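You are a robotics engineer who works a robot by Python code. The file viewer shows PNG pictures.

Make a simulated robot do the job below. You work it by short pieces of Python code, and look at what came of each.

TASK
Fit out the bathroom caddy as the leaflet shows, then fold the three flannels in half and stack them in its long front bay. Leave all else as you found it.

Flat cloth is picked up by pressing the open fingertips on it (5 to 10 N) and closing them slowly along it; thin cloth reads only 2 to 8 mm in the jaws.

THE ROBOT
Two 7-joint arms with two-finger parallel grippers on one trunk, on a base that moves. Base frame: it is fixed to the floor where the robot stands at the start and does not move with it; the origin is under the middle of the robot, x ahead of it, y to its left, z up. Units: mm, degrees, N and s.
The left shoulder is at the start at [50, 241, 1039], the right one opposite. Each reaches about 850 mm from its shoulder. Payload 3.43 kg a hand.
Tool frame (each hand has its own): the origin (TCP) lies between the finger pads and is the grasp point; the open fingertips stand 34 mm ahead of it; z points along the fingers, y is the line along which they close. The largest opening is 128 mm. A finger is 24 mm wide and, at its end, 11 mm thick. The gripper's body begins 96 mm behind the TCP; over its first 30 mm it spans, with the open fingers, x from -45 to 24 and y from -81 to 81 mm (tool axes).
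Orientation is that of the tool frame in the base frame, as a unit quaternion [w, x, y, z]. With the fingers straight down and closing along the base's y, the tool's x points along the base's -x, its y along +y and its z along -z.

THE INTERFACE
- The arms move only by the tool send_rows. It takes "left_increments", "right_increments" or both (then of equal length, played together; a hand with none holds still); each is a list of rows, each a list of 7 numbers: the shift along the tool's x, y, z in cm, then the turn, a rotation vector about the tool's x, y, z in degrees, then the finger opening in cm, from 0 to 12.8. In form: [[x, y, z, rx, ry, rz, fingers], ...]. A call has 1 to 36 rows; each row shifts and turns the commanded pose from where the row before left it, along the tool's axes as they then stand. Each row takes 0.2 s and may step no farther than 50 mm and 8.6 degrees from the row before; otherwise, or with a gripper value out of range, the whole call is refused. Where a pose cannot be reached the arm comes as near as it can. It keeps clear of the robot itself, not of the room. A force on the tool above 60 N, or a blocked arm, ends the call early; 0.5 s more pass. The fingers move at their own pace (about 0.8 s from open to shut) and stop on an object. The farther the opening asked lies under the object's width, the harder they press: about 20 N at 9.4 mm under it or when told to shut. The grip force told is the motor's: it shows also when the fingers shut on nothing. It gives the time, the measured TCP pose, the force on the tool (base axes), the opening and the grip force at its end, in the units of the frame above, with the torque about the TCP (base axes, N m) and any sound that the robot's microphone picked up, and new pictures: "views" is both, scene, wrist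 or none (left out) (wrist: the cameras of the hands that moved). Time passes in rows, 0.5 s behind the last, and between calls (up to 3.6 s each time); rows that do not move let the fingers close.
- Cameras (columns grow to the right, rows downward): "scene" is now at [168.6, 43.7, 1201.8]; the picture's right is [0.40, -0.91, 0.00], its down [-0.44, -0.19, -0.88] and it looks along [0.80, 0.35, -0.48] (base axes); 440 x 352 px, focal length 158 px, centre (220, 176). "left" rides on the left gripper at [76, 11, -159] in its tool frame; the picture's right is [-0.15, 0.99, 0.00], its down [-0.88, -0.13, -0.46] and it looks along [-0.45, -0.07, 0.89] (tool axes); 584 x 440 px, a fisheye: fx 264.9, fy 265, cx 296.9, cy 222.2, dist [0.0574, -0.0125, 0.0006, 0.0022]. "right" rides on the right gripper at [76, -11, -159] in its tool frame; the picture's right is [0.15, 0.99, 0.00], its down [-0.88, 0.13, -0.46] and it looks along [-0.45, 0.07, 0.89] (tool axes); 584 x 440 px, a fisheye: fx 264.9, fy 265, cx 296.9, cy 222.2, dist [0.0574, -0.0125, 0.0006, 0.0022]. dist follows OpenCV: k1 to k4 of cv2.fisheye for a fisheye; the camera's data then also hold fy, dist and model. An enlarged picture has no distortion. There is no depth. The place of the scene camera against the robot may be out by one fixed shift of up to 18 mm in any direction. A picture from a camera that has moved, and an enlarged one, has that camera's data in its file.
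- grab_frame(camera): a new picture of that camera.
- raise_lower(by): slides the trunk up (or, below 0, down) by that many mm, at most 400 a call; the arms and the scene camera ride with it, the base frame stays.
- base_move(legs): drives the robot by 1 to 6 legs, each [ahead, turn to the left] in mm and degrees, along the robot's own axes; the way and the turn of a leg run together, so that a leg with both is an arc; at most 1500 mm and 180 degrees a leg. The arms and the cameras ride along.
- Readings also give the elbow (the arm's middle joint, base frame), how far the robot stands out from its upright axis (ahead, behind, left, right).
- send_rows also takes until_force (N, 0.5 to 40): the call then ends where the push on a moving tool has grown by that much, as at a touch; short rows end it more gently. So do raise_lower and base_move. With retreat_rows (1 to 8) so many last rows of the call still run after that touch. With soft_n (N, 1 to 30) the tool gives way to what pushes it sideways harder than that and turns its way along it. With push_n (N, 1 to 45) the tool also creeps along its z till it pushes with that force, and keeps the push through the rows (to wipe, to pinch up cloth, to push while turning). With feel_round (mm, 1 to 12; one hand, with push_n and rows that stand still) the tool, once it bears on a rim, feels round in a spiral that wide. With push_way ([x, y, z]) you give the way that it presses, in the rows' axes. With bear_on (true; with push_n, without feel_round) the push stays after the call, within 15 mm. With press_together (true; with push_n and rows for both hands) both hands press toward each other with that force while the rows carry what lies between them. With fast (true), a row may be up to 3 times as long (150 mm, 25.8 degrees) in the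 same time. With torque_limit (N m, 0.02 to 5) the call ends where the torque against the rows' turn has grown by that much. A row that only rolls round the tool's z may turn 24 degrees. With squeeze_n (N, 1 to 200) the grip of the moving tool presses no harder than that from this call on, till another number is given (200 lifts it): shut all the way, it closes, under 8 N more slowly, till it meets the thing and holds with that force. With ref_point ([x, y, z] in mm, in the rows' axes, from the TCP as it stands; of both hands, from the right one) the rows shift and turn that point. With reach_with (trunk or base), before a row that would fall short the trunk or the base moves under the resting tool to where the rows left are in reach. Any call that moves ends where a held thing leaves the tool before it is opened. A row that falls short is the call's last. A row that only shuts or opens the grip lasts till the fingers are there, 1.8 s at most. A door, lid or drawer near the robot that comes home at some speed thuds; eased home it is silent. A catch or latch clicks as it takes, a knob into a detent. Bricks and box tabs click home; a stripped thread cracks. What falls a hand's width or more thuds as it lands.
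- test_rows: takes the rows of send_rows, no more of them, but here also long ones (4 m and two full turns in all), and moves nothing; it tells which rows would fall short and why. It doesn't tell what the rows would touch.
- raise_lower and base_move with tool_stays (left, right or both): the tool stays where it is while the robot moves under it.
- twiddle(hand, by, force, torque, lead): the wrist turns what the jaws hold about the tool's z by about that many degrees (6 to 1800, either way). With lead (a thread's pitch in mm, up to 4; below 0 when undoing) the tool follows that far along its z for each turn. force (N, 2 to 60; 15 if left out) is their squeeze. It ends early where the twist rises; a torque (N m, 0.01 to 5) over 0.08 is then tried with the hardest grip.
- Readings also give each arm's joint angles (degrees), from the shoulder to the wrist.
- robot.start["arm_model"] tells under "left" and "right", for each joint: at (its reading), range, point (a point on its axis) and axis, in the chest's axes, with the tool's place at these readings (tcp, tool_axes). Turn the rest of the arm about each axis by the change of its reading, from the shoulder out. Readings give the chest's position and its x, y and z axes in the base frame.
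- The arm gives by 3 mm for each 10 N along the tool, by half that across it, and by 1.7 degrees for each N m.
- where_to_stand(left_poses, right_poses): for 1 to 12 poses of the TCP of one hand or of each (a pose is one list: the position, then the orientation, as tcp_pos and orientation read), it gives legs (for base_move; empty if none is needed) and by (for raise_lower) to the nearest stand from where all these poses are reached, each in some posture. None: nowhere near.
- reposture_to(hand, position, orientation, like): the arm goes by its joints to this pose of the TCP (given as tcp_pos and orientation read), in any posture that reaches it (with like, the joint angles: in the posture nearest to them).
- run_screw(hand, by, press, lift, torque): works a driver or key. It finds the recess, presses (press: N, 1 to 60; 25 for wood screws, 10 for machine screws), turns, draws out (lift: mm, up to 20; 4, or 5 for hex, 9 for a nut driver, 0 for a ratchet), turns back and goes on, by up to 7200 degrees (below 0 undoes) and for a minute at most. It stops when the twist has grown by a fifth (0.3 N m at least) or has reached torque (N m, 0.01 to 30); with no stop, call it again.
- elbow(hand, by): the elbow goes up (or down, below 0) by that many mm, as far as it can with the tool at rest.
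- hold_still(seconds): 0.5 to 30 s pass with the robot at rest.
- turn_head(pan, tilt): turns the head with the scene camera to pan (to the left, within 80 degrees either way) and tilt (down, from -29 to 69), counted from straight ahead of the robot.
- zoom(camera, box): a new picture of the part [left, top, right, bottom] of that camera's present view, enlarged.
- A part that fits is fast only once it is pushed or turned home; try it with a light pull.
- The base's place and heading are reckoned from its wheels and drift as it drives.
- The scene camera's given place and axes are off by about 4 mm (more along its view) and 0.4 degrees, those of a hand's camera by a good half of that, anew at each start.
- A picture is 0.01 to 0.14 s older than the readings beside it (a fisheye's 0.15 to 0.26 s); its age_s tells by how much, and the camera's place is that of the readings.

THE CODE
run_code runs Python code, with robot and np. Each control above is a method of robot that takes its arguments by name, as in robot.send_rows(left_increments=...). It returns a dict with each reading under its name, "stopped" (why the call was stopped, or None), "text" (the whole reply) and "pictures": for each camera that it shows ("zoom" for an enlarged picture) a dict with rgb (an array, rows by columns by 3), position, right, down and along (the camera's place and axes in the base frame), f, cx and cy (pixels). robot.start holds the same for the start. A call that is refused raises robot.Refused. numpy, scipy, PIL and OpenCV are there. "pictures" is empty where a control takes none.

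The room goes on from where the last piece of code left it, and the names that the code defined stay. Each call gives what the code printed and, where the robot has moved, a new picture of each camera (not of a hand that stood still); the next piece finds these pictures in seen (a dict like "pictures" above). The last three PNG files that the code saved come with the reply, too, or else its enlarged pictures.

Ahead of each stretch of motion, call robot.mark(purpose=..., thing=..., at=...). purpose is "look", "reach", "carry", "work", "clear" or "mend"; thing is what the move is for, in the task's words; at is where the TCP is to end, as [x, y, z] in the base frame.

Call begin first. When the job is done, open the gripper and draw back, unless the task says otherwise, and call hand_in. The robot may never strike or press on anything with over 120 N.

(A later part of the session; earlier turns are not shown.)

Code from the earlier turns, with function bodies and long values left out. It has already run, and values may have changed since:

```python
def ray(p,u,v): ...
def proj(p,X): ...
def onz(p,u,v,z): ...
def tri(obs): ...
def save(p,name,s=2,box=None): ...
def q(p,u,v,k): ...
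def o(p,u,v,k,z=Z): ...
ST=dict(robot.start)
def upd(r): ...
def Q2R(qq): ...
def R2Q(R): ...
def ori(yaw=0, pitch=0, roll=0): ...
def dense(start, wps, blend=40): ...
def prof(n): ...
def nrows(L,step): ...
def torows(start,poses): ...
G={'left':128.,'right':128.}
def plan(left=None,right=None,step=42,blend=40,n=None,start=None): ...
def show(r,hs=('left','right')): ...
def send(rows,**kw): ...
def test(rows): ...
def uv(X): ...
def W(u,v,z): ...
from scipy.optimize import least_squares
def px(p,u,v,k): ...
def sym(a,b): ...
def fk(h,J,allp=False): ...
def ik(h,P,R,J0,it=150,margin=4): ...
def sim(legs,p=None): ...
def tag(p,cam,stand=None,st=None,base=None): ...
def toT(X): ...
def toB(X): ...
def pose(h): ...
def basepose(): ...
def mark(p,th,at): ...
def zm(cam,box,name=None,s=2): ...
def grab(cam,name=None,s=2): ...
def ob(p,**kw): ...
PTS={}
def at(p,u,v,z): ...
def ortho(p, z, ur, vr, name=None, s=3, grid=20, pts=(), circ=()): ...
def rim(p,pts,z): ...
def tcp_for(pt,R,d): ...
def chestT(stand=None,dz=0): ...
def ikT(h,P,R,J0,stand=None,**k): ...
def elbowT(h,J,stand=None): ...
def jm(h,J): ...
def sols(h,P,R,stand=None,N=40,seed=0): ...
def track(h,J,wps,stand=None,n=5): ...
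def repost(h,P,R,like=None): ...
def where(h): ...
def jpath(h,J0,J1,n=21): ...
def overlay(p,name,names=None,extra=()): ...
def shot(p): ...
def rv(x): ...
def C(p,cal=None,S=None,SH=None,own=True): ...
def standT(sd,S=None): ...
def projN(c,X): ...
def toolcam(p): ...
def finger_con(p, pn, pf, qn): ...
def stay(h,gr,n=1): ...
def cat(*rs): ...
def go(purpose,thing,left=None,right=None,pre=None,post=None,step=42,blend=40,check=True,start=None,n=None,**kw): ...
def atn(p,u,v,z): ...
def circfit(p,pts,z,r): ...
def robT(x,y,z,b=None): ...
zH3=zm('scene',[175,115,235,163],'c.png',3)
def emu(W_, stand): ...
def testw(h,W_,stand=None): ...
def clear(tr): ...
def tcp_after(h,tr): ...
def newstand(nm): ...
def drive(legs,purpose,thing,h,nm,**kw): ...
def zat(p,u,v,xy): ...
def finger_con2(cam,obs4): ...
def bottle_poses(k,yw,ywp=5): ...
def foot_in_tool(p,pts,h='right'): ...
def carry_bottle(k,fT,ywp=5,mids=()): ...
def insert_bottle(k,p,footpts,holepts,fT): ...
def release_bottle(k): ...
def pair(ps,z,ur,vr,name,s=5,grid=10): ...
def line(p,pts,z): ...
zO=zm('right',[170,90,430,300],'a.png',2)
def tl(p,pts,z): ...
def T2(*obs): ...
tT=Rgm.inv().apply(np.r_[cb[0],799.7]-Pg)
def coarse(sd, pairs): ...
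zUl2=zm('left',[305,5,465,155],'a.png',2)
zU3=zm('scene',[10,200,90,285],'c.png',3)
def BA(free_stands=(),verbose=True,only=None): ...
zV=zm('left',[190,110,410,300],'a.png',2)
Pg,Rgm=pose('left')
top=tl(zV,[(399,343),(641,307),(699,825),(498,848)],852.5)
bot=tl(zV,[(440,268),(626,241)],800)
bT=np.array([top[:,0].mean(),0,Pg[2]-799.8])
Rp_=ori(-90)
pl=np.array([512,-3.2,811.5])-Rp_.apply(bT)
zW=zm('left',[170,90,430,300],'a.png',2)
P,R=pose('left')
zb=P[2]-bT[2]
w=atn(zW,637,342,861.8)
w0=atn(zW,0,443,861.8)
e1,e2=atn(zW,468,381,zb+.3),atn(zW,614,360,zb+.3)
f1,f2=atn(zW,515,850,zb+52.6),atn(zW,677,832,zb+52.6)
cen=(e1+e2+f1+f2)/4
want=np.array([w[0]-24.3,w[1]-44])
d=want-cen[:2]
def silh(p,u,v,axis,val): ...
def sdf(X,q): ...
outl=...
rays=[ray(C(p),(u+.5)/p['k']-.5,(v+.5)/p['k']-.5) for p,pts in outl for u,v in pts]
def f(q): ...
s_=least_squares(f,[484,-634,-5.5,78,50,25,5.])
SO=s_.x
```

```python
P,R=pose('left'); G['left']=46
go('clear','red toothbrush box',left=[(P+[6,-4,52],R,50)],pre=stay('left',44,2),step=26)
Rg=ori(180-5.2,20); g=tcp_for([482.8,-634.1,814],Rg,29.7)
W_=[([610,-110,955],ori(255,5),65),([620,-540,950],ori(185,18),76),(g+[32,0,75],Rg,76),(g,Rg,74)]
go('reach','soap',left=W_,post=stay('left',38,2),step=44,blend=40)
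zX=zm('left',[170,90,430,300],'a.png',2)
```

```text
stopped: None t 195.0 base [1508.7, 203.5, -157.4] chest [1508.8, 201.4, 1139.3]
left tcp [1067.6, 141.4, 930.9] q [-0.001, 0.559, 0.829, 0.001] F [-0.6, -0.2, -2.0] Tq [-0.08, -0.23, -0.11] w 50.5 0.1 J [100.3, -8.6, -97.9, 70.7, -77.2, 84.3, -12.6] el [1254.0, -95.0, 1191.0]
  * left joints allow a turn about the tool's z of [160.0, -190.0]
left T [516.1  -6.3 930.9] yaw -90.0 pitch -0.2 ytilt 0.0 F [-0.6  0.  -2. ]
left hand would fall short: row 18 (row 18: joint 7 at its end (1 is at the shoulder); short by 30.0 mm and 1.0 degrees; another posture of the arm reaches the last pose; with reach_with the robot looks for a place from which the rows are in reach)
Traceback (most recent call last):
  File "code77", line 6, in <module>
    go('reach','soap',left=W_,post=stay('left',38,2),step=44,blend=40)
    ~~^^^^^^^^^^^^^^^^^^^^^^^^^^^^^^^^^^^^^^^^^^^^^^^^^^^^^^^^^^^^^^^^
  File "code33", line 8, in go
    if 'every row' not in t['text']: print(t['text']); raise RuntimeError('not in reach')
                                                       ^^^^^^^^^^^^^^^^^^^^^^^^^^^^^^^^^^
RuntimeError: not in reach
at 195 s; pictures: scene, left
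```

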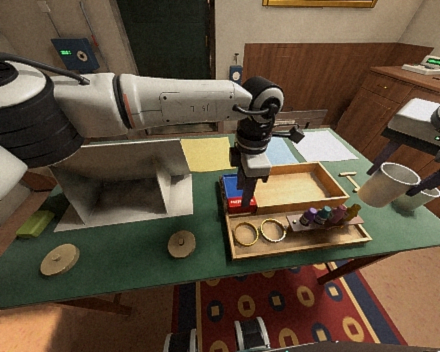

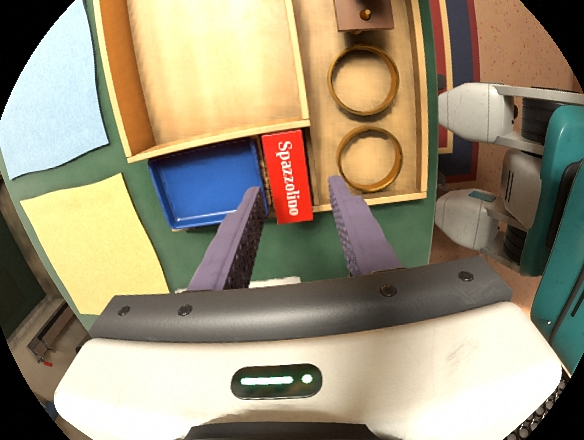

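```python
for W_ in ([([610,-110,955],ori(260,5),65),([585,-540,945],ori(205,14),76),(g+[30,0,70],Rg,76),(g,Rg,74)],):
    rows=plan(left=W_,step=44); test(rows)
    print(track('left',np.array(ST['left_joint angles']),[pose('left')]+W_))
print(sols('left',g,Rg)[:6])
```

```text
left hand would fall short: row 19 (row 19: joint 7 at its end (1 is at the shoulder); short by 23.0 mm and 2.0 degrees; another posture of the arm reaches the last pose; with reach_with the robot looks for a place from which the rows are in reach)
(np.float64(25.737767750745505), np.float64(4.0), [array([106.9,   8.6, -96.2, 106.8, -75.3,  86.9,  -4.3]), array([ 111.5,   91.9, -103.8,  126.8,  -98. ,   89.4, -121. ]), array([  16. ,   99.7,  -24.9,  106.7,  -90. ,   59.5, -168. ]), array([ -34.5,  100.6,   12.7,   98.8,  -91.2,   46.9, -168. ])])
[array([ 43.1,  85.7, -53.8,  95.5,  84.5, -59.8,   3.8]), array([ 58.5,  86.3, -70.3,  95.5,  85.5, -58.5,   3.9]), array([ 23.5,  83.8, -31.9,  95.6,  82.3, -62.4,   3.4]), array([  5.9,  65.9,   2.7,  95.5,  67.2, -80.6,  -1.8]), array([-46.8,  96.7,  28.8,  95.6,  91.4, -51.5,   4.2]), array([ 81.7,  -6.9,  94.9,  95.5, 118.7,  87. ,  83.4])]
at 195 s; pictures: scene
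```

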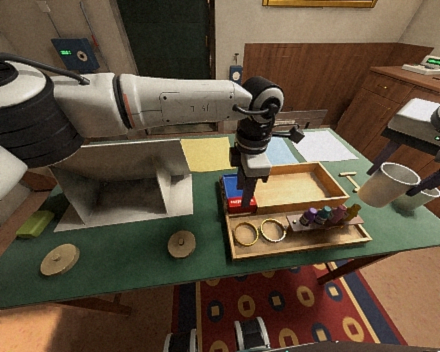

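```python
Rg=ori(-5.2,-30); g=tcp_for([482.8,-634.1,814.5],Rg,30)
W_=[([600,-120,950],ori(280,0),65),([590,-400,945],ori(320,-4),76),([560,-625,935],ori(352,-26),76),(g+[28,0,50],Rg,76),(g,Rg,74)]
Rp_=ori(0,-30); pl=tcp_for([426.5,-2.5,846.5],Rp_,30)
back=[(g+[30,0,55],Rg),([570,-610,935],ori(355,-24)),([585,-380,945],ori(0,-4)),([560,-110,945],ori(0,-15)),(pl+[5,0,50],Rp_),(pl,Rp_)]
print(testw('left',W_+back)); em,w,Js=track('left',np.array(ST['left_joint angles']),[pose('left')]+W_+back); print(em,w,[elbowT('left',J) for J in Js])
rows=plan(left=W_,step=44); test(rows)
```

```text
every row is in reach
0.2985195042697478 11.73314112463313 [array([ 607.1, -418.3, 1222.8]), array([ 789.9, -645.8, 1178.6]), array([ 959.8, -661.3, 1108.8]), array([ 942.6, -664.8, 1115.5]), array([ 903.6, -668.4, 1127.8]), array([ 945. , -664.3, 1114.2]), array([ 960.2, -661.2, 1108.5]), array([ 763.9, -632.8, 1188.8]), array([ 608.1, -403.9, 1234.7]), array([ 604.6, -289.6, 1206.3]), array([ 601.4, -282.3, 1178.4])]
every row is in reach
at 195 s; pictures: scene
```

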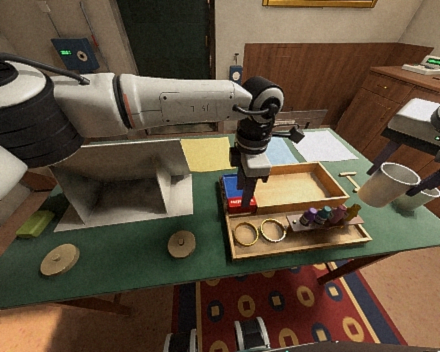

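```python
from scipy.spatial import cKDTree
LP=[[310+(459-310+(-v-160)*.026)*t+(-v-160)*.026*(1-t),v,800+263*t] for t in np.linspace(0,1,40) for v in np.linspace(-586,-160,50)]
LP+=[[495*a+320*b+425*(1-a-b),v,800*(a+b)+990*(1-a-b)] for v in(-228,-518) for a in np.linspace(0,1,20) for b in np.linspace(0,1-a,12)]
LK=cKDTree(LP)
def hull(h):
    s=1 if h=='left' else -1; pts=[[76+a,11*s+b,-159+c] for a in(-15,28) for b in(-24,24) for c in(-45,5)]
    pts+=[[x,y,z] for x in(-45,24) for y in(-81,0,81) for z in(-96,-130)]+[[x,y,z] for x in(-65,45) for y in(-45,45) for z in(-140,-190,-236,-285)]+[[x,y,34] for x in(-12,12) for y in(-55,55)]
    return np.array(pts,float)
def leafclear(h,W_,start=None):
    f_,L=dense(start or (*pose(h),60),[(np.array(w[0],float),w[1],60) for w in W_]); H=hull(h); best=(1e9,)
    for t in np.linspace(0,L,80):
        p,R,_=f_(t); d=LK.query(R.apply(H)+p)[0]
        if d.min()<best[0]: best=(round(d.min()),p,H[d.argmin()])
    return best
print(leafclear('left',W_),leafclear('left',back,(g,Rg,60)))
```

```text
(36, array([ 507.2, -635.5,  857.4]), array([ 104.,   35., -154.])) (36, array([ 497.7, -635.5,  840.5]), array([ 104.,   35., -154.]))
at 195 s; pictures: none, as the robot has not moved
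```

```python
go('reach','soap',left=W_,post=stay('left',38,2),step=44,blend=40)
zX=zm('left',[170,110,430,300],'a.png',2)
```

```text
stopped: None t 200.3 base [1508.7, 203.5, -157.4] chest [1508.8, 201.4, 1139.7]
left tcp [1284.8, -449.2, 839.7] q [-0.257, -0.14, 0.956, -0.038] F [0.1, -2.0, 0.0] Tq [0.25, -0.09, 0.1] w 49.6 19.9 J [103.3, 93.1, -120.1, 101.3, -96.4, 43.6, 4.2] el [1673.0, -328.0, 1130.0]
  * left_mean force [0.2, -1.93, -0.04]
  * right_mean force [1.79, -0.9, -2.82]
  * left joints allow a turn about the tool's z of [170.0, -160.0]
left T [ 495.6 -635.2  839.7] yaw -5.4 pitch -30.1 ytilt -0.0 F [-0.7 -1.9  0. ]
at 200 s; pictures: scene, left, a.png
```

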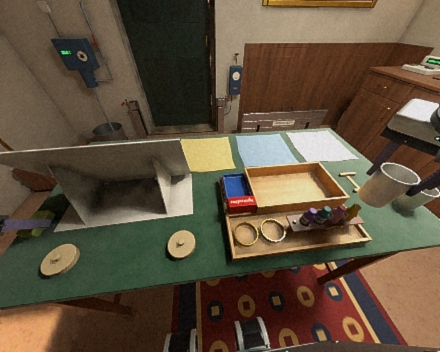

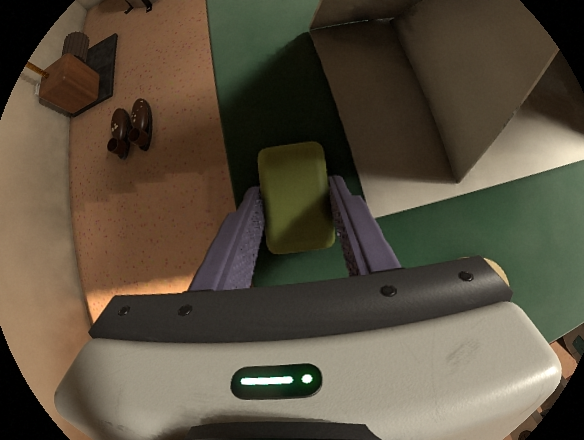

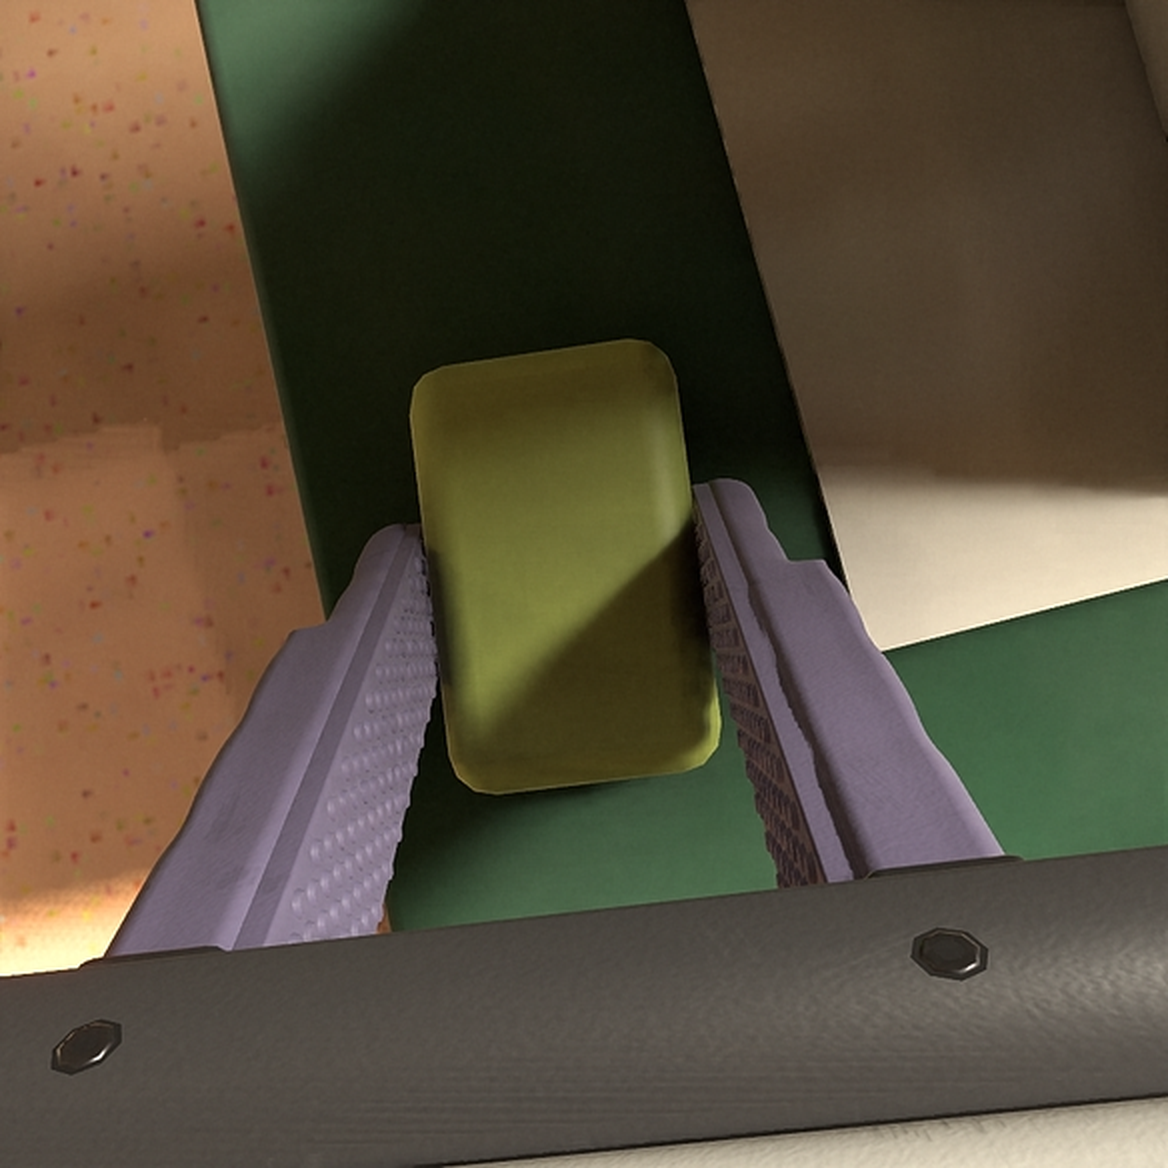

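```python
Pg,Rgm=pose('left'); e=[atn(zX,u,v,820) for u,v in[(540,350),(600,783)]]; sc_=(e[0]+e[1])/2; print(e,sc_)
sT=Rgm.inv().apply(np.r_[sc_[:2],799.8]-Pg); sT[1]=0
Rp_=ori(0,-30.1); pl=np.array([425.5,-2.3,831.5])-Rp_.apply(sT); print(sT,pl)
back=[(Pg+[30,0,55],Rgm,38),([570,-610,938],ori(355,-24),38),([590,-380,950],ori(0,-6),38),([570,-95,950],ori(0,-18),38),(pl+[12,-4,62],Rp_,38),(pl+[0,0,24],Rp_,38)]
print(leafclear('left',back))
go('carry','soap',left=back,step=42,blend=40)
zY=zm('left',[170,90,430,300],'a.png',2); zY2=zm('scene',[210,160,290,225],'b.png',2)
```

```text
[array([ 440.6, -629.4,  820. ]), array([ 521.6, -636. ,  820. ])] [ 481.1 -632.7  820. ]
[-7.3  0.  41.9] [440.2  -2.3 871.4]
(35, array([ 495.6, -635.2,  839.7]), array([ 104.,   35., -154.]))
stopped: None t 205.1 base [1508.7, 203.5, -157.4] chest [1508.6, 201.4, 1139.9]
left tcp [995.3, 116.6, 896.5] q [-0.253, -0.186, 0.948, -0.049] F [-1.7, -0.9, -0.6] Tq [0.07, -0.33, 0.27] w 49.6 20.3 J [99.8, -10.2, -108.0, 79.2, -107.6, 72.8, 94.9] el [1252.0, -87.0, 1185.0]
  * left joints allow a turn about the tool's z of [270.0, -80.0]
left T [439.8  -2.1 896.5] yaw 0.1 pitch -29.9 ytilt 0.1 F [-1.9 -0.2 -0.6]
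at 205 s; pictures: scene, left, a.png, b.png
```

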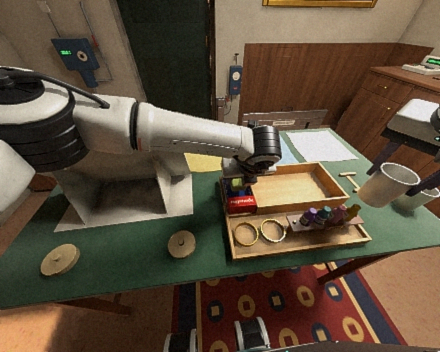

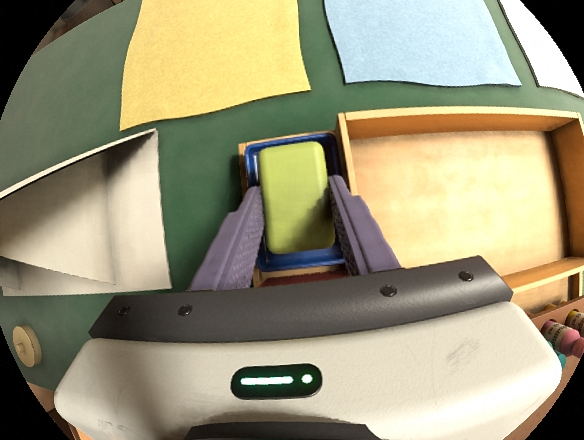

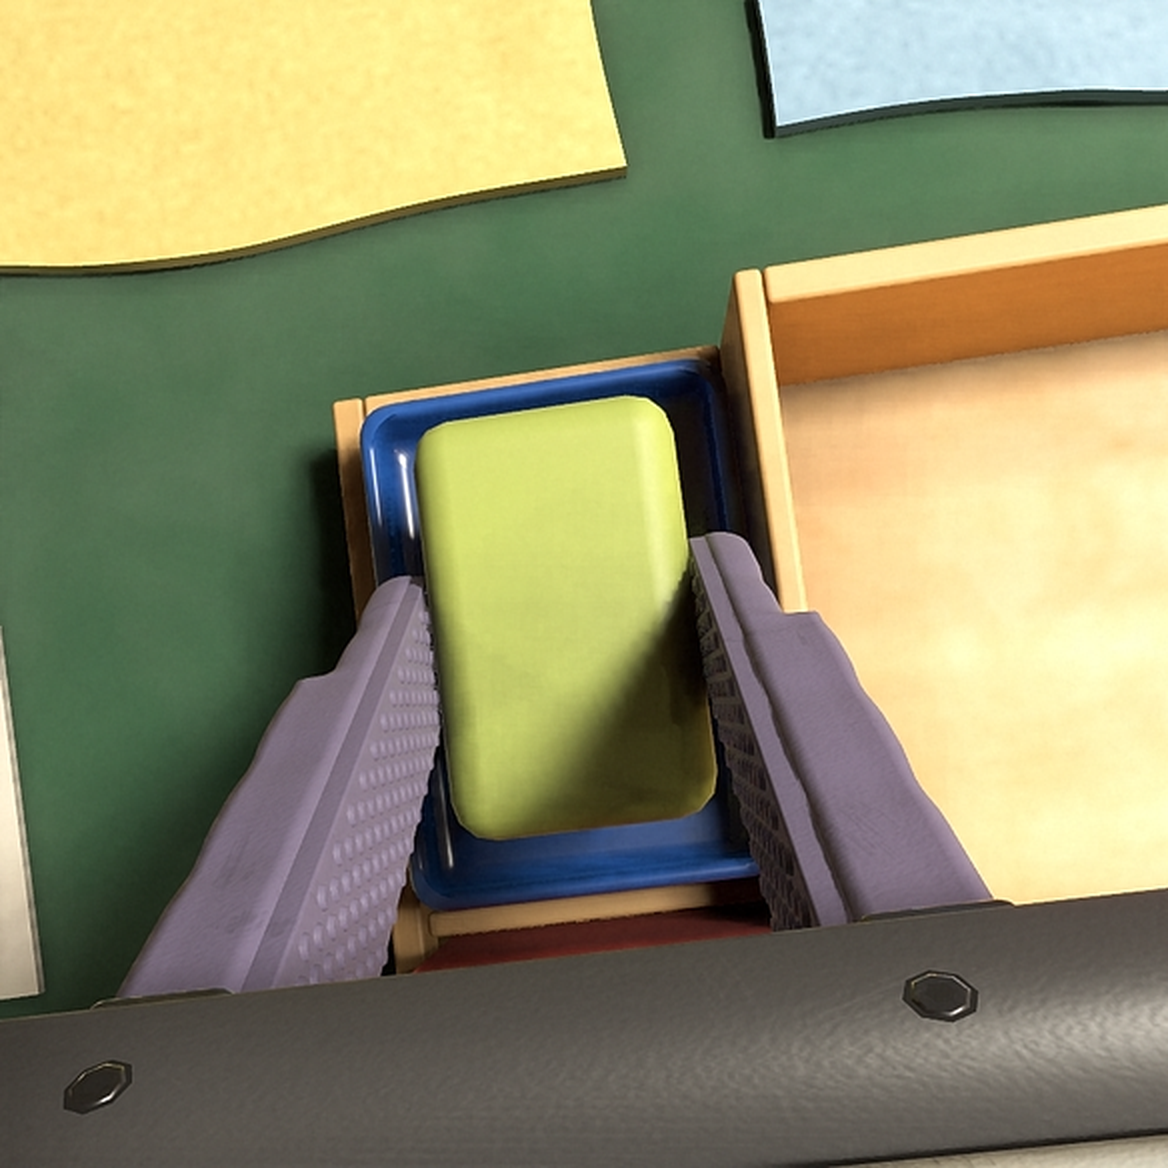

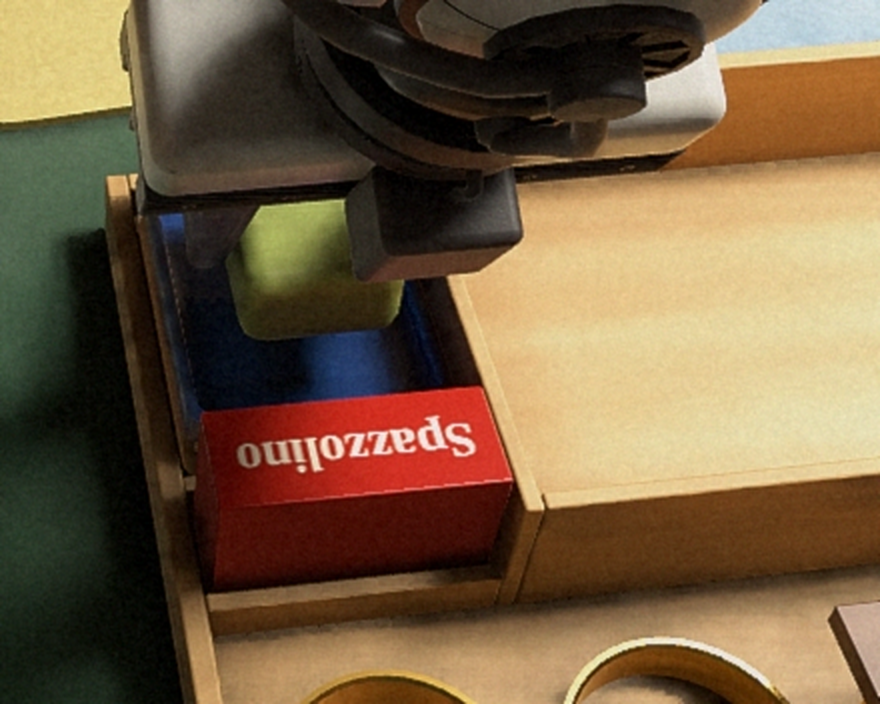

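```python
P,R=pose('left')
a,b,c_,d_=atn(zY,362,450,841.5),atn(zY,724,410,841.5),atn(zY,530,381,842),atn(zY,590,896,841.5); print(a,b,c_,d_,atn(zY,735,273,861.8))
want=np.array([(c_[0]+d_[0])/2,(a[1]+b[1])/2]); cur=P+R.apply(sT); d=want-cur[:2]; print(want,cur,d)
assert np.linalg.norm(d)<4
go('carry','soap',left=[(P+[d[0],d[1],-5],R,38),(np.r_[P[:2]+d,865.5],R,38)],step=4,blend=3,until_force=5)
print(pose('left')[0]+pose('left')[1].apply(sT))
zY=zm('left',[170,90,430,300],'a.png',1.5)
```

```text
[375.8 -45.4 841.5] [378.5  37.1 841.5] [365.8  -5.2 842. ] [482.2  -5.8 841.5] [357.5  40.4 861.8]
[424.   -4.2] [425.3  -2.1 856.5] [-1.3 -2.1]
stopped: stopped in row 10 (left hand): the force on the tool changed by as much as was asked; the commanded pose now lies on the row's line, as far along as the tool got t 207.7 base [1508.7, 203.5, -157.4] chest [1508.8, 201.4, 1140.1]
left tcp [995.0, 113.5, 871.5] q [-0.254, -0.186, 0.948, -0.05] F [-1.6, -0.7, 0.6] Tq [-0.18, -0.37, 0.3] w 49.6 20.3 J [98.0, -10.8, -110.9, 78.6, -109.1, 70.3, 96.3] el [1250.0, -85.0, 1175.0]
  * left joints allow a turn about the tool's z of [270.0, -100.0]
  * stopped in row 10 (left hand) the force on the tool changed by as much as was asked; the commanded pose now lies on the row's line, as far along as the tool got
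left T [438.3  -4.8 871.5] yaw 0.1 pitch -30.0 ytilt -0.0 F [-1.7 -0.   0.6]
[423.7  -4.9 831.6]
at 208 s; pictures: scene, left, a.png
```

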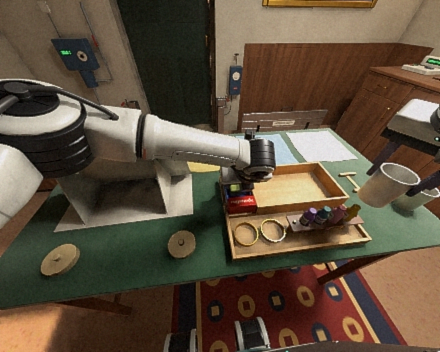

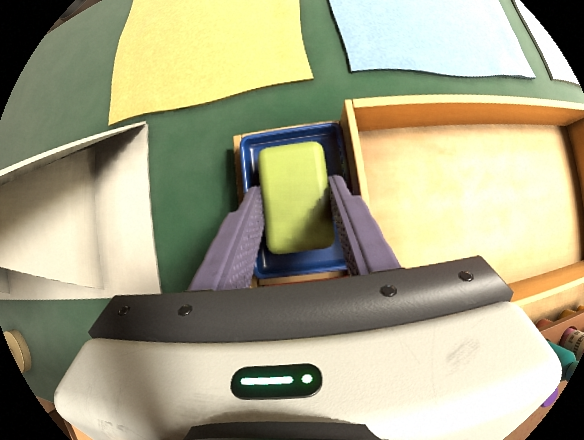

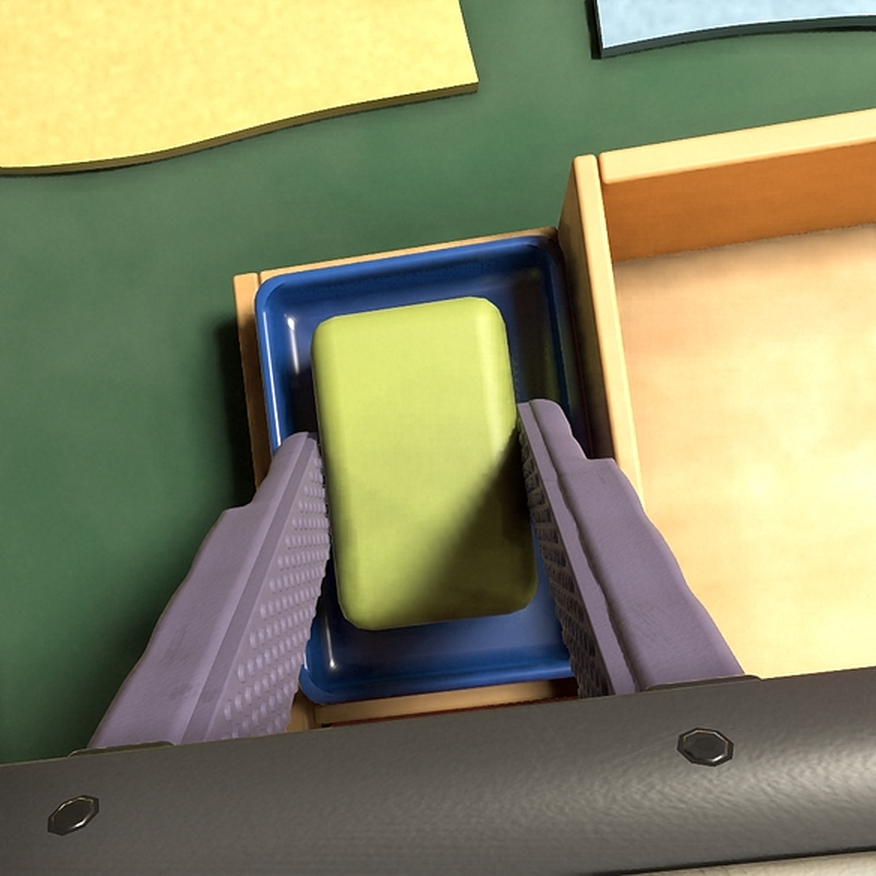

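```python
P,R=pose('left'); G['left']=54
go('clear','soap',left=[(P+[14,0,35],R,55),(P+[60,-10,75],R,55)],pre=stay('left',54,2),step=28,blend=20)
K2=PTS['knob2']; gl=np.array([K2[0],K2[1],850.5])
WL=[([590,-120,960],ori(330,-8),50),([598,-400,935],ori(285,0),44),(gl+[0,0,32],ori(270),40)]
Rp_=ori(90,24); pl=np.array([594.5,-5,811.5])-Rp_.apply(tT); print(pl,leafclear('left',WL))
WR=[([598,150,1030],ori(105,24),52),(pl+[0,8,118],Rp_,52),(pl+[0,0,26],Rp_,52)]
go('carry','tumbler',left=WL,right=WR,step=40,blend=40)
zZ=zm('right',[190,60,410,280],'a.png',2); zZ2=zm('left',[200,90,390,280],'b.png',2); zZ3=zm('scene',[215,185,305,262],'c.png',3)
```

```text
stopped: None t 209.9 base [1508.7, 203.5, -157.4] chest [1508.7, 201.4, 1140.1]
left tcp [1054.7, 126.1, 946.0] q [-0.255, -0.186, 0.948, -0.049] F [-1.5, 0.8, -1.3] Tq [-0.49, -0.13, 0.16] w 54.6 0.0 J [107.2, -6.6, -103.2, 94.2, -103.9, 79.3, 103.1] el [1264.0, -103.0, 1226.0]
  * left joints allow a turn about the tool's z of [270.0, -70.0]
left T [498.4 -15.6 946. ] yaw 0.1 pitch -30.1 ytilt 0.1 F [-1.1  1.3 -1.3]
[595.5 -12.9 901.7] (49, array([ 598. , -416.4,  925.9]), array([  24.,  -81., -130.]))
stopped: None t 214.1 base [1508.7, 203.5, -157.4] chest [1508.8, 201.3, 1139.7]
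left tcp [1331.6, -293.2, 882.1] q [0.001, 0.561, 0.828, 0.004] F [-1.6, 1.3, -1.8] Tq [-0.33, -0.24, 0.13] w 41.5 0.1 J [97.3, 84.1, -102.0, 119.9, -91.4, 85.7, -55.2] el [1626.0, -343.0, 1142.0]
right tcp [1144.0, 164.8, 927.5] q [-0.115, 0.813, -0.544, -0.173] F [1.2, -1.7, -0.6] Tq [0.05, 0.06, -0.16] w 63.2 17.7 J [114.8, 11.8, -113.6, 110.9, -71.9, 89.7, 0.3] el [1092.0, 338.0, 1261.0]
  * left joints allow a turn about the tool's z of [110.0, -220.0]
  * right joints allow a turn about the tool's z of [190.0, -170.0]
left T [ 597.6 -508.2  882.1] yaw -90.3 pitch -0.2 ytilt 0.4 F [-1.   1.8 -1.8]
right T [595.7 -13.3 927.5] yaw 90.4 pitch 24.0 ytilt 0.1 F [ 0.5 -2.  -0.6]
at 214 s; pictures: scene, right, left, a.png, b.png, c.png
```

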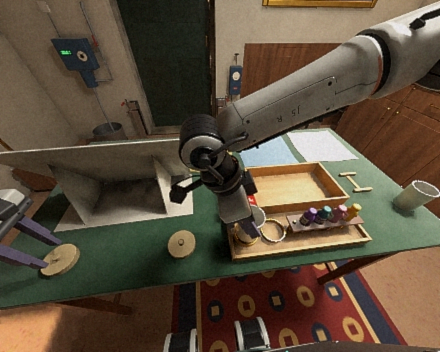

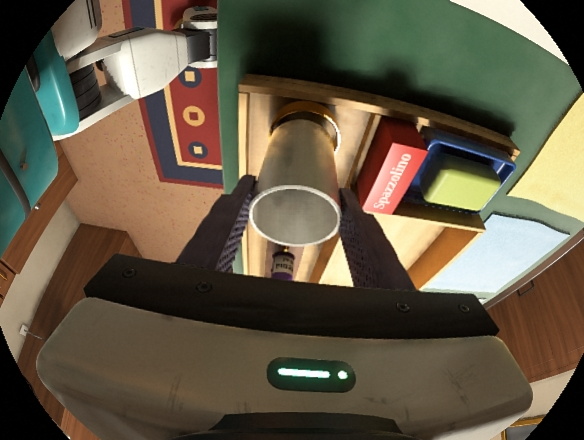

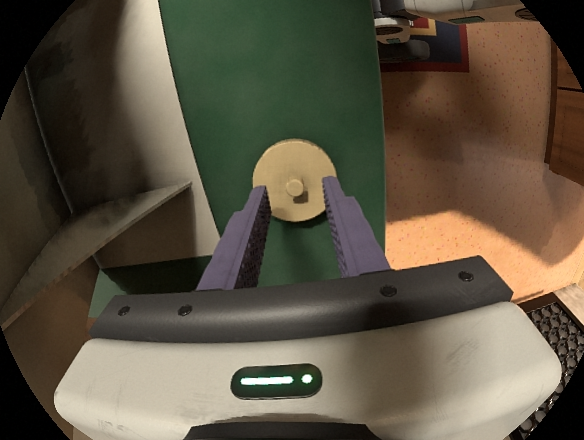

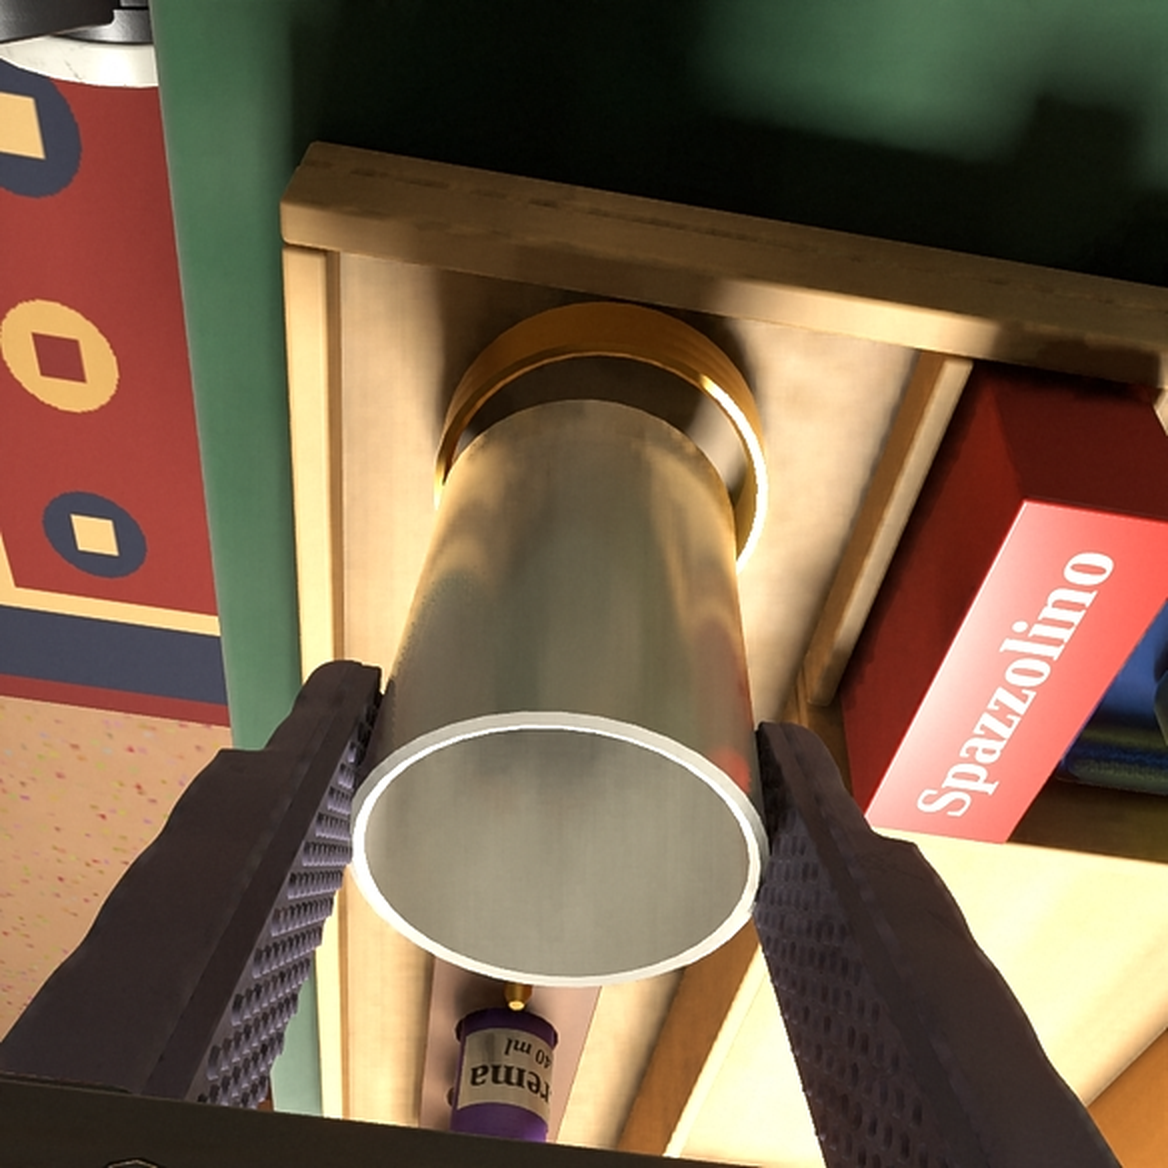

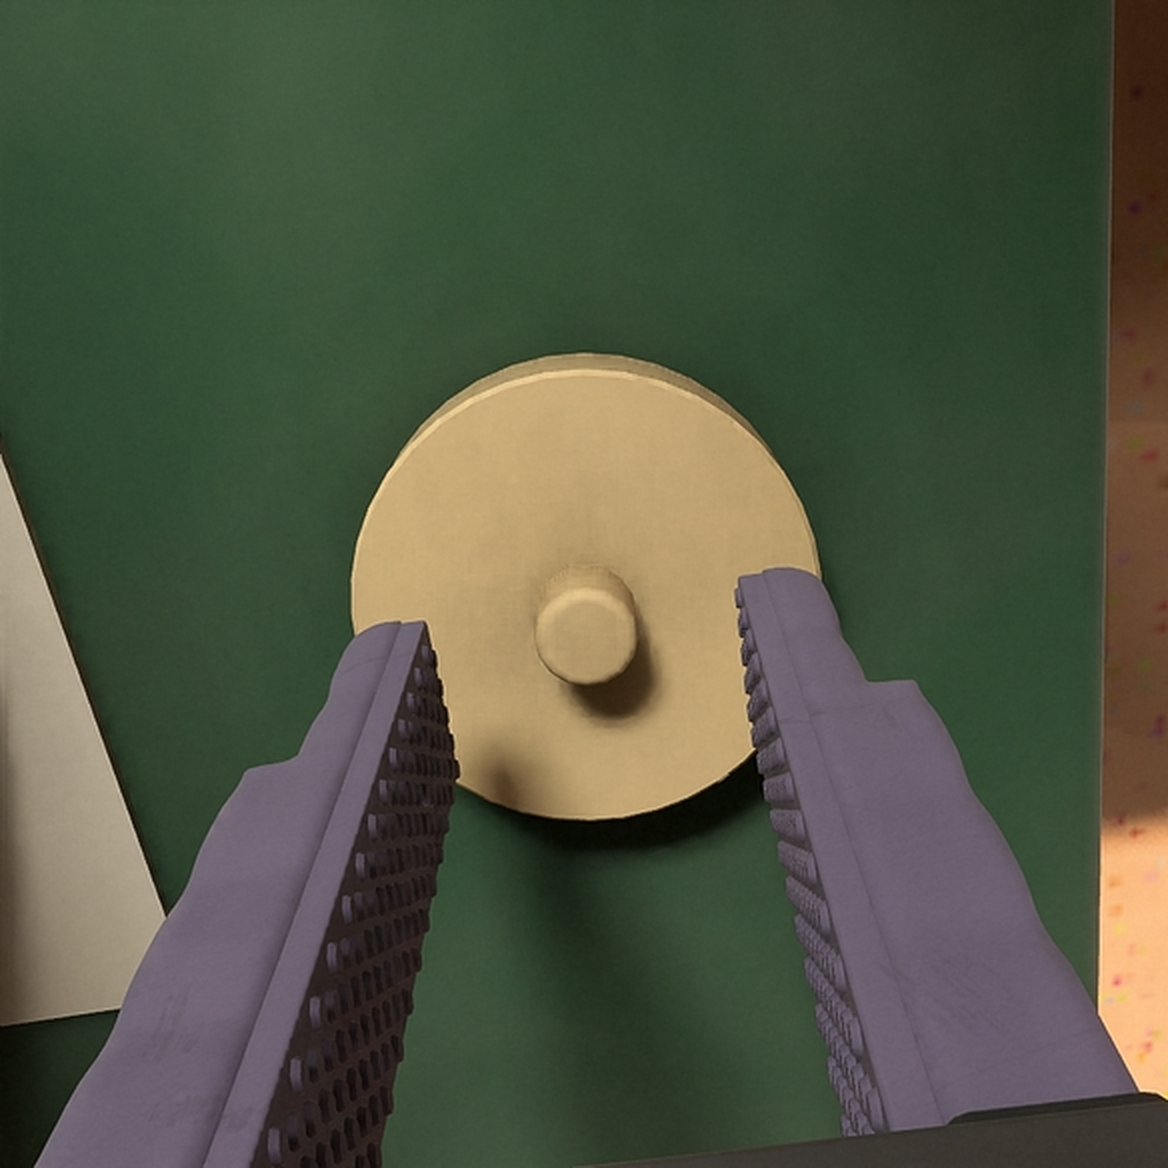

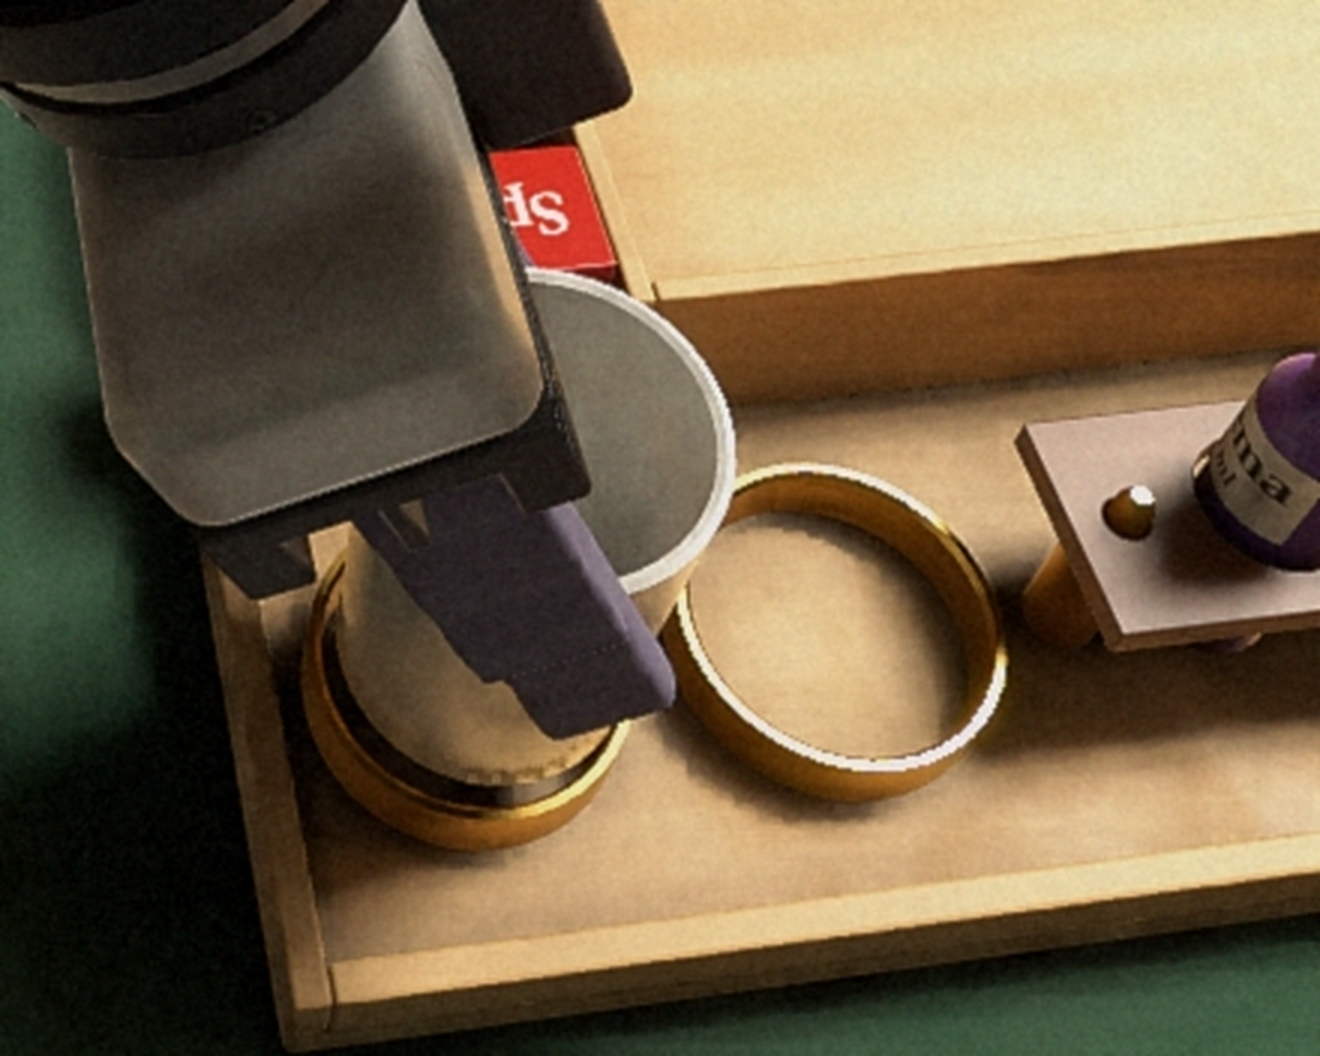

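```python
def insert_tumbler(p,footpts,ringpts,tT):
    P,R=pose('right'); zf=P+R.apply(tT)
    ft=circfit(p,footpts,zf[2]+2.3,29.5); hl=circfit(p,ringpts,825.7,32); d=hl[0]-ft[0]; print(zf,ft,hl,d)
    assert np.linalg.norm(d)<5
    r=go('carry','tumbler',right=[(P+[d[0],d[1],-6],R,G['right']),(P+[d[0],d[1],809.3-zf[2]],R,G['right'])],step=4,blend=4,until_force=5)
    print(pose('right')[0]+pose('right')[1].apply(tT))
insert_tumbler(zZ,[(580,399),(500,422),(665,425),(455,465),(722,485)],[(600,355),(510,378),(455,440),(690,382),(745,440),(757,490)],tT)
zZ=zm('right',[190,60,410,280],'a.png',1.5)
print('knob2',atn(zZ2,586,636,826.7),rim(zZ2,[(585,370),(352,590),(820,565),(600,821),(420,440),(750,440)],815))
zTL=zm('scene',[385,172,440,218],'b.png',2)
```

```text
[594.5  -5.4 837.3] (array([596.4,  -5.8]), np.float64(0.3339598665594572)) (array([593.5,  -5.4]), np.float64(0.4223025604738879)) [-2.9  0.4]
stopped: stopped in row 9 (right hand): the force on the tool changed by as much as was asked; the commanded pose now lies on the row's line, as far along as the tool got t 216.5 base [1508.7, 203.5, -157.4] chest [1508.8, 201.4, 1139.6]
right tcp [1141.0, 164.0, 902.3] q [-0.116, 0.813, -0.544, -0.173] F [1.0, 1.4, 1.2] Tq [-0.45, -0.03, -0.07] w 63.2 18.3 J [111.9, 11.0, -115.7, 110.2, -74.9, 87.6, 1.0] el [1087.0, 332.0, 1247.0]
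  * right joints allow a turn about the tool's z of [190.0, -170.0]
  * stopped in row 9 (right hand) the force on the tool changed by as much as was asked; the commanded pose now lies on the row's line, as far along as the tool got
right T [592.6 -12.9 902.3] yaw 90.4 pitch 24.0 ytilt -0.0 F [1.5 0.9 1.2]
[591.6  -4.9 812.1]
knob2 [ 596.6 -509.   826.7] [ 596.6 -509.3   37.4    0.2]
at 217 s; pictures: scene, right, a.png, b.png
```

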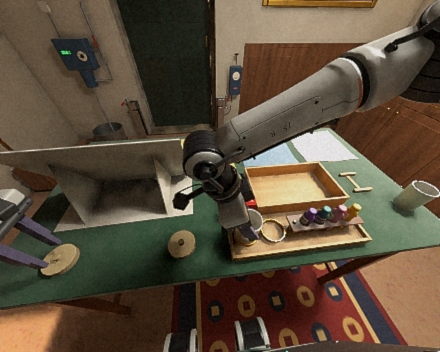

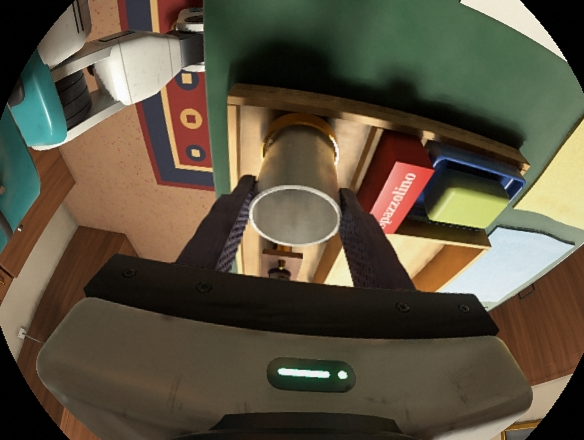

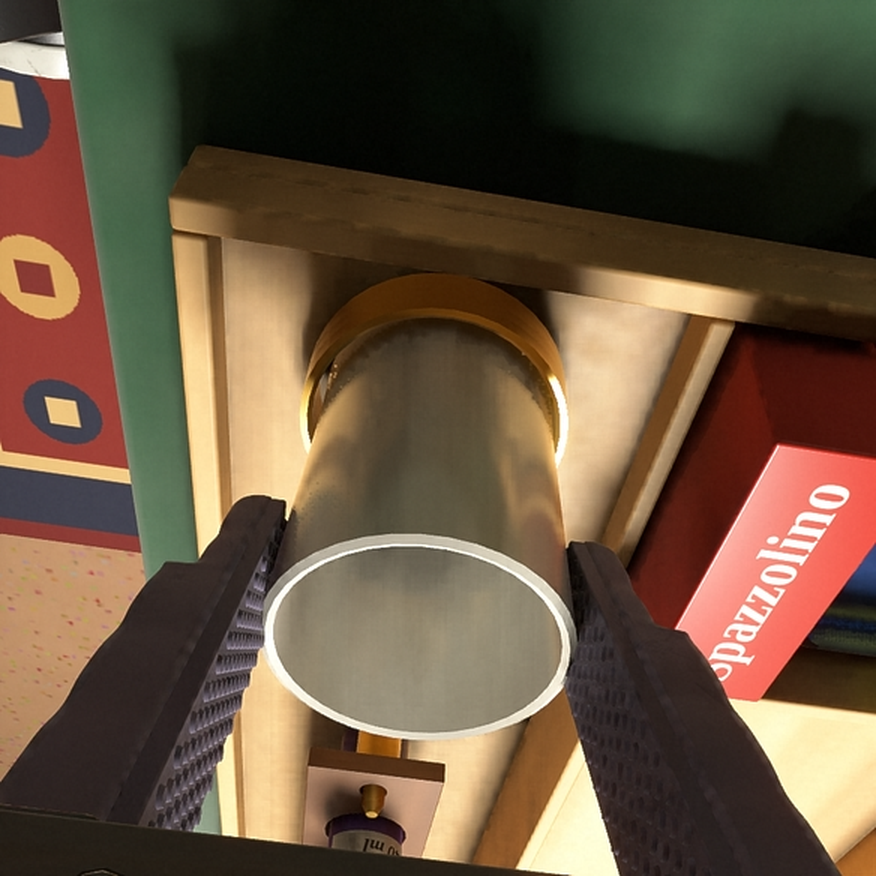

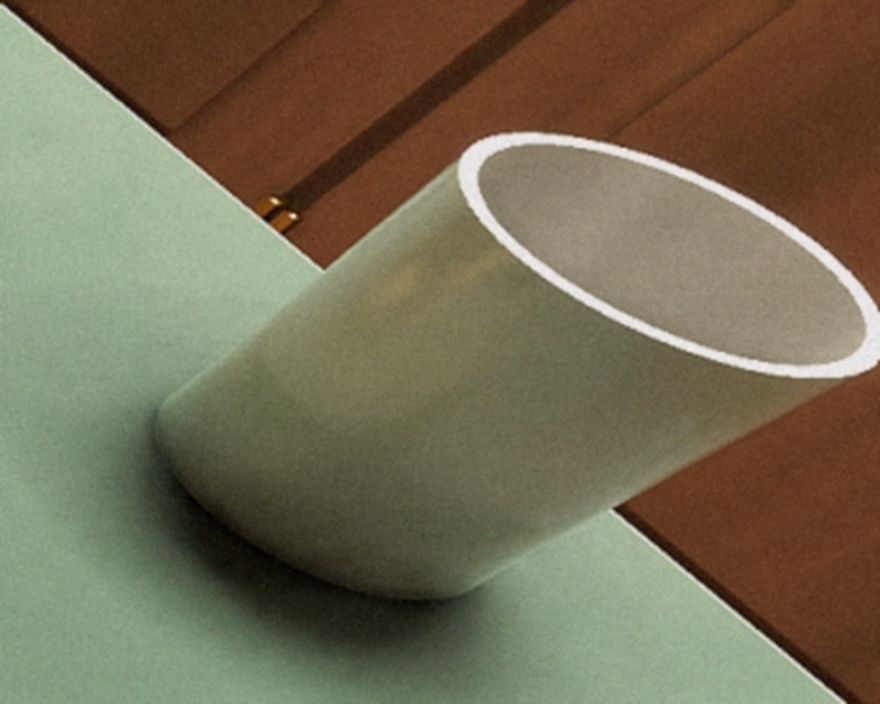

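```python
print(rim(zTL,[(520,131),(459,178),(800,378),(620,325),(700,172),(840,258)],887.5))
P,R=pose('right'); G['right']=78
go('clear','tumbler',right=[(P+[0,-8,68],R,84)],pre=stay('right',78,2),step=28)
Rg=ori(90,24); g=tcp_for([547,584.5,879],Rg,14)
gl=np.array([596.7,-509,850.6])
WR=[([580,300,985],Rg,96),(g+[0,0,80],Rg,100),(g,Rg,96)]
go('reach','second tumbler',right=WR,left=[(gl,ori(270),30)],post={**stay('right',52,2),**stay('left',4,2)},step=44,blend=45)
zS=zm('right',[190,80,410,300],'a.png',2); zS2=zm('left',[200,110,390,290],'b.png',2); zS3=zm('scene',[215,185,305,262],'c.png',3)
```

```text
[551.  586.2  33.8   0.5]
stopped: None t 218.5 base [1508.7, 203.5, -157.4] chest [1508.9, 201.4, 1139.7]
right tcp [1143.9, 157.4, 970.3] q [-0.115, 0.813, -0.544, -0.173] F [1.7, -0.6, -1.3] Tq [0.0, 0.3, -0.05] w 83.4 0.0 J [118.1, 12.3, -109.2, 108.7, -67.6, 94.5, -2.0] el [1099.0, 343.0, 1278.0]
  * right joints allow a turn about the tool's z of [200.0, -170.0]
right T [592.8 -20.1 970.3] yaw 90.4 pitch 24.0 ytilt 0.1 F [ 1.4 -1.2 -1.3]
stopped: None t 223.4 base [1508.7, 203.5, -157.4] chest [1509.0, 201.5, 1140.0]
left tcp [1330.4, -294.7, 851.4] q [0.001, 0.558, 0.83, 0.0] F [-0.1, -0.8, 2.8] Tq [0.02, -0.14, 0.22] w 14.6 19.0 J [93.5, 83.2, -104.1, 119.0, -94.8, 80.6, -54.5] el [1622.0, -344.0, 1139.0]
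right tcp [879.4, 696.2, 891.7] q [-0.115, 0.81, -0.548, -0.172] F [0.3, -0.6, 2.5] Tq [-0.17, 0.38, -0.11] w 64.8 20.8 J [116.5, 83.9, -126.0, 78.1, -109.5, 79.4, -91.9] el [1206.0, 668.0, 1152.0]
  * left_mean force [-0.11, -0.75, 2.79]
  * right_mean force [0.42, -0.54, 2.5]
  * left joints allow a turn about the tool's z of [110.0, -220.0]
  * right joints allow a turn about the tool's z of [260.0, -80.0]
left T [ 595.9 -509.1  851.4] yaw -89.9 pitch 0.1 ytilt 0.1 F [-0.4 -0.7  2.8]
right T [550.  578.6 891.7] yaw 89.8 pitch 23.9 ytilt 0.1 F [ 0.1 -0.7  2.5]
at 223 s; pictures: scene, right, left, a.png, b.png, c.png
```

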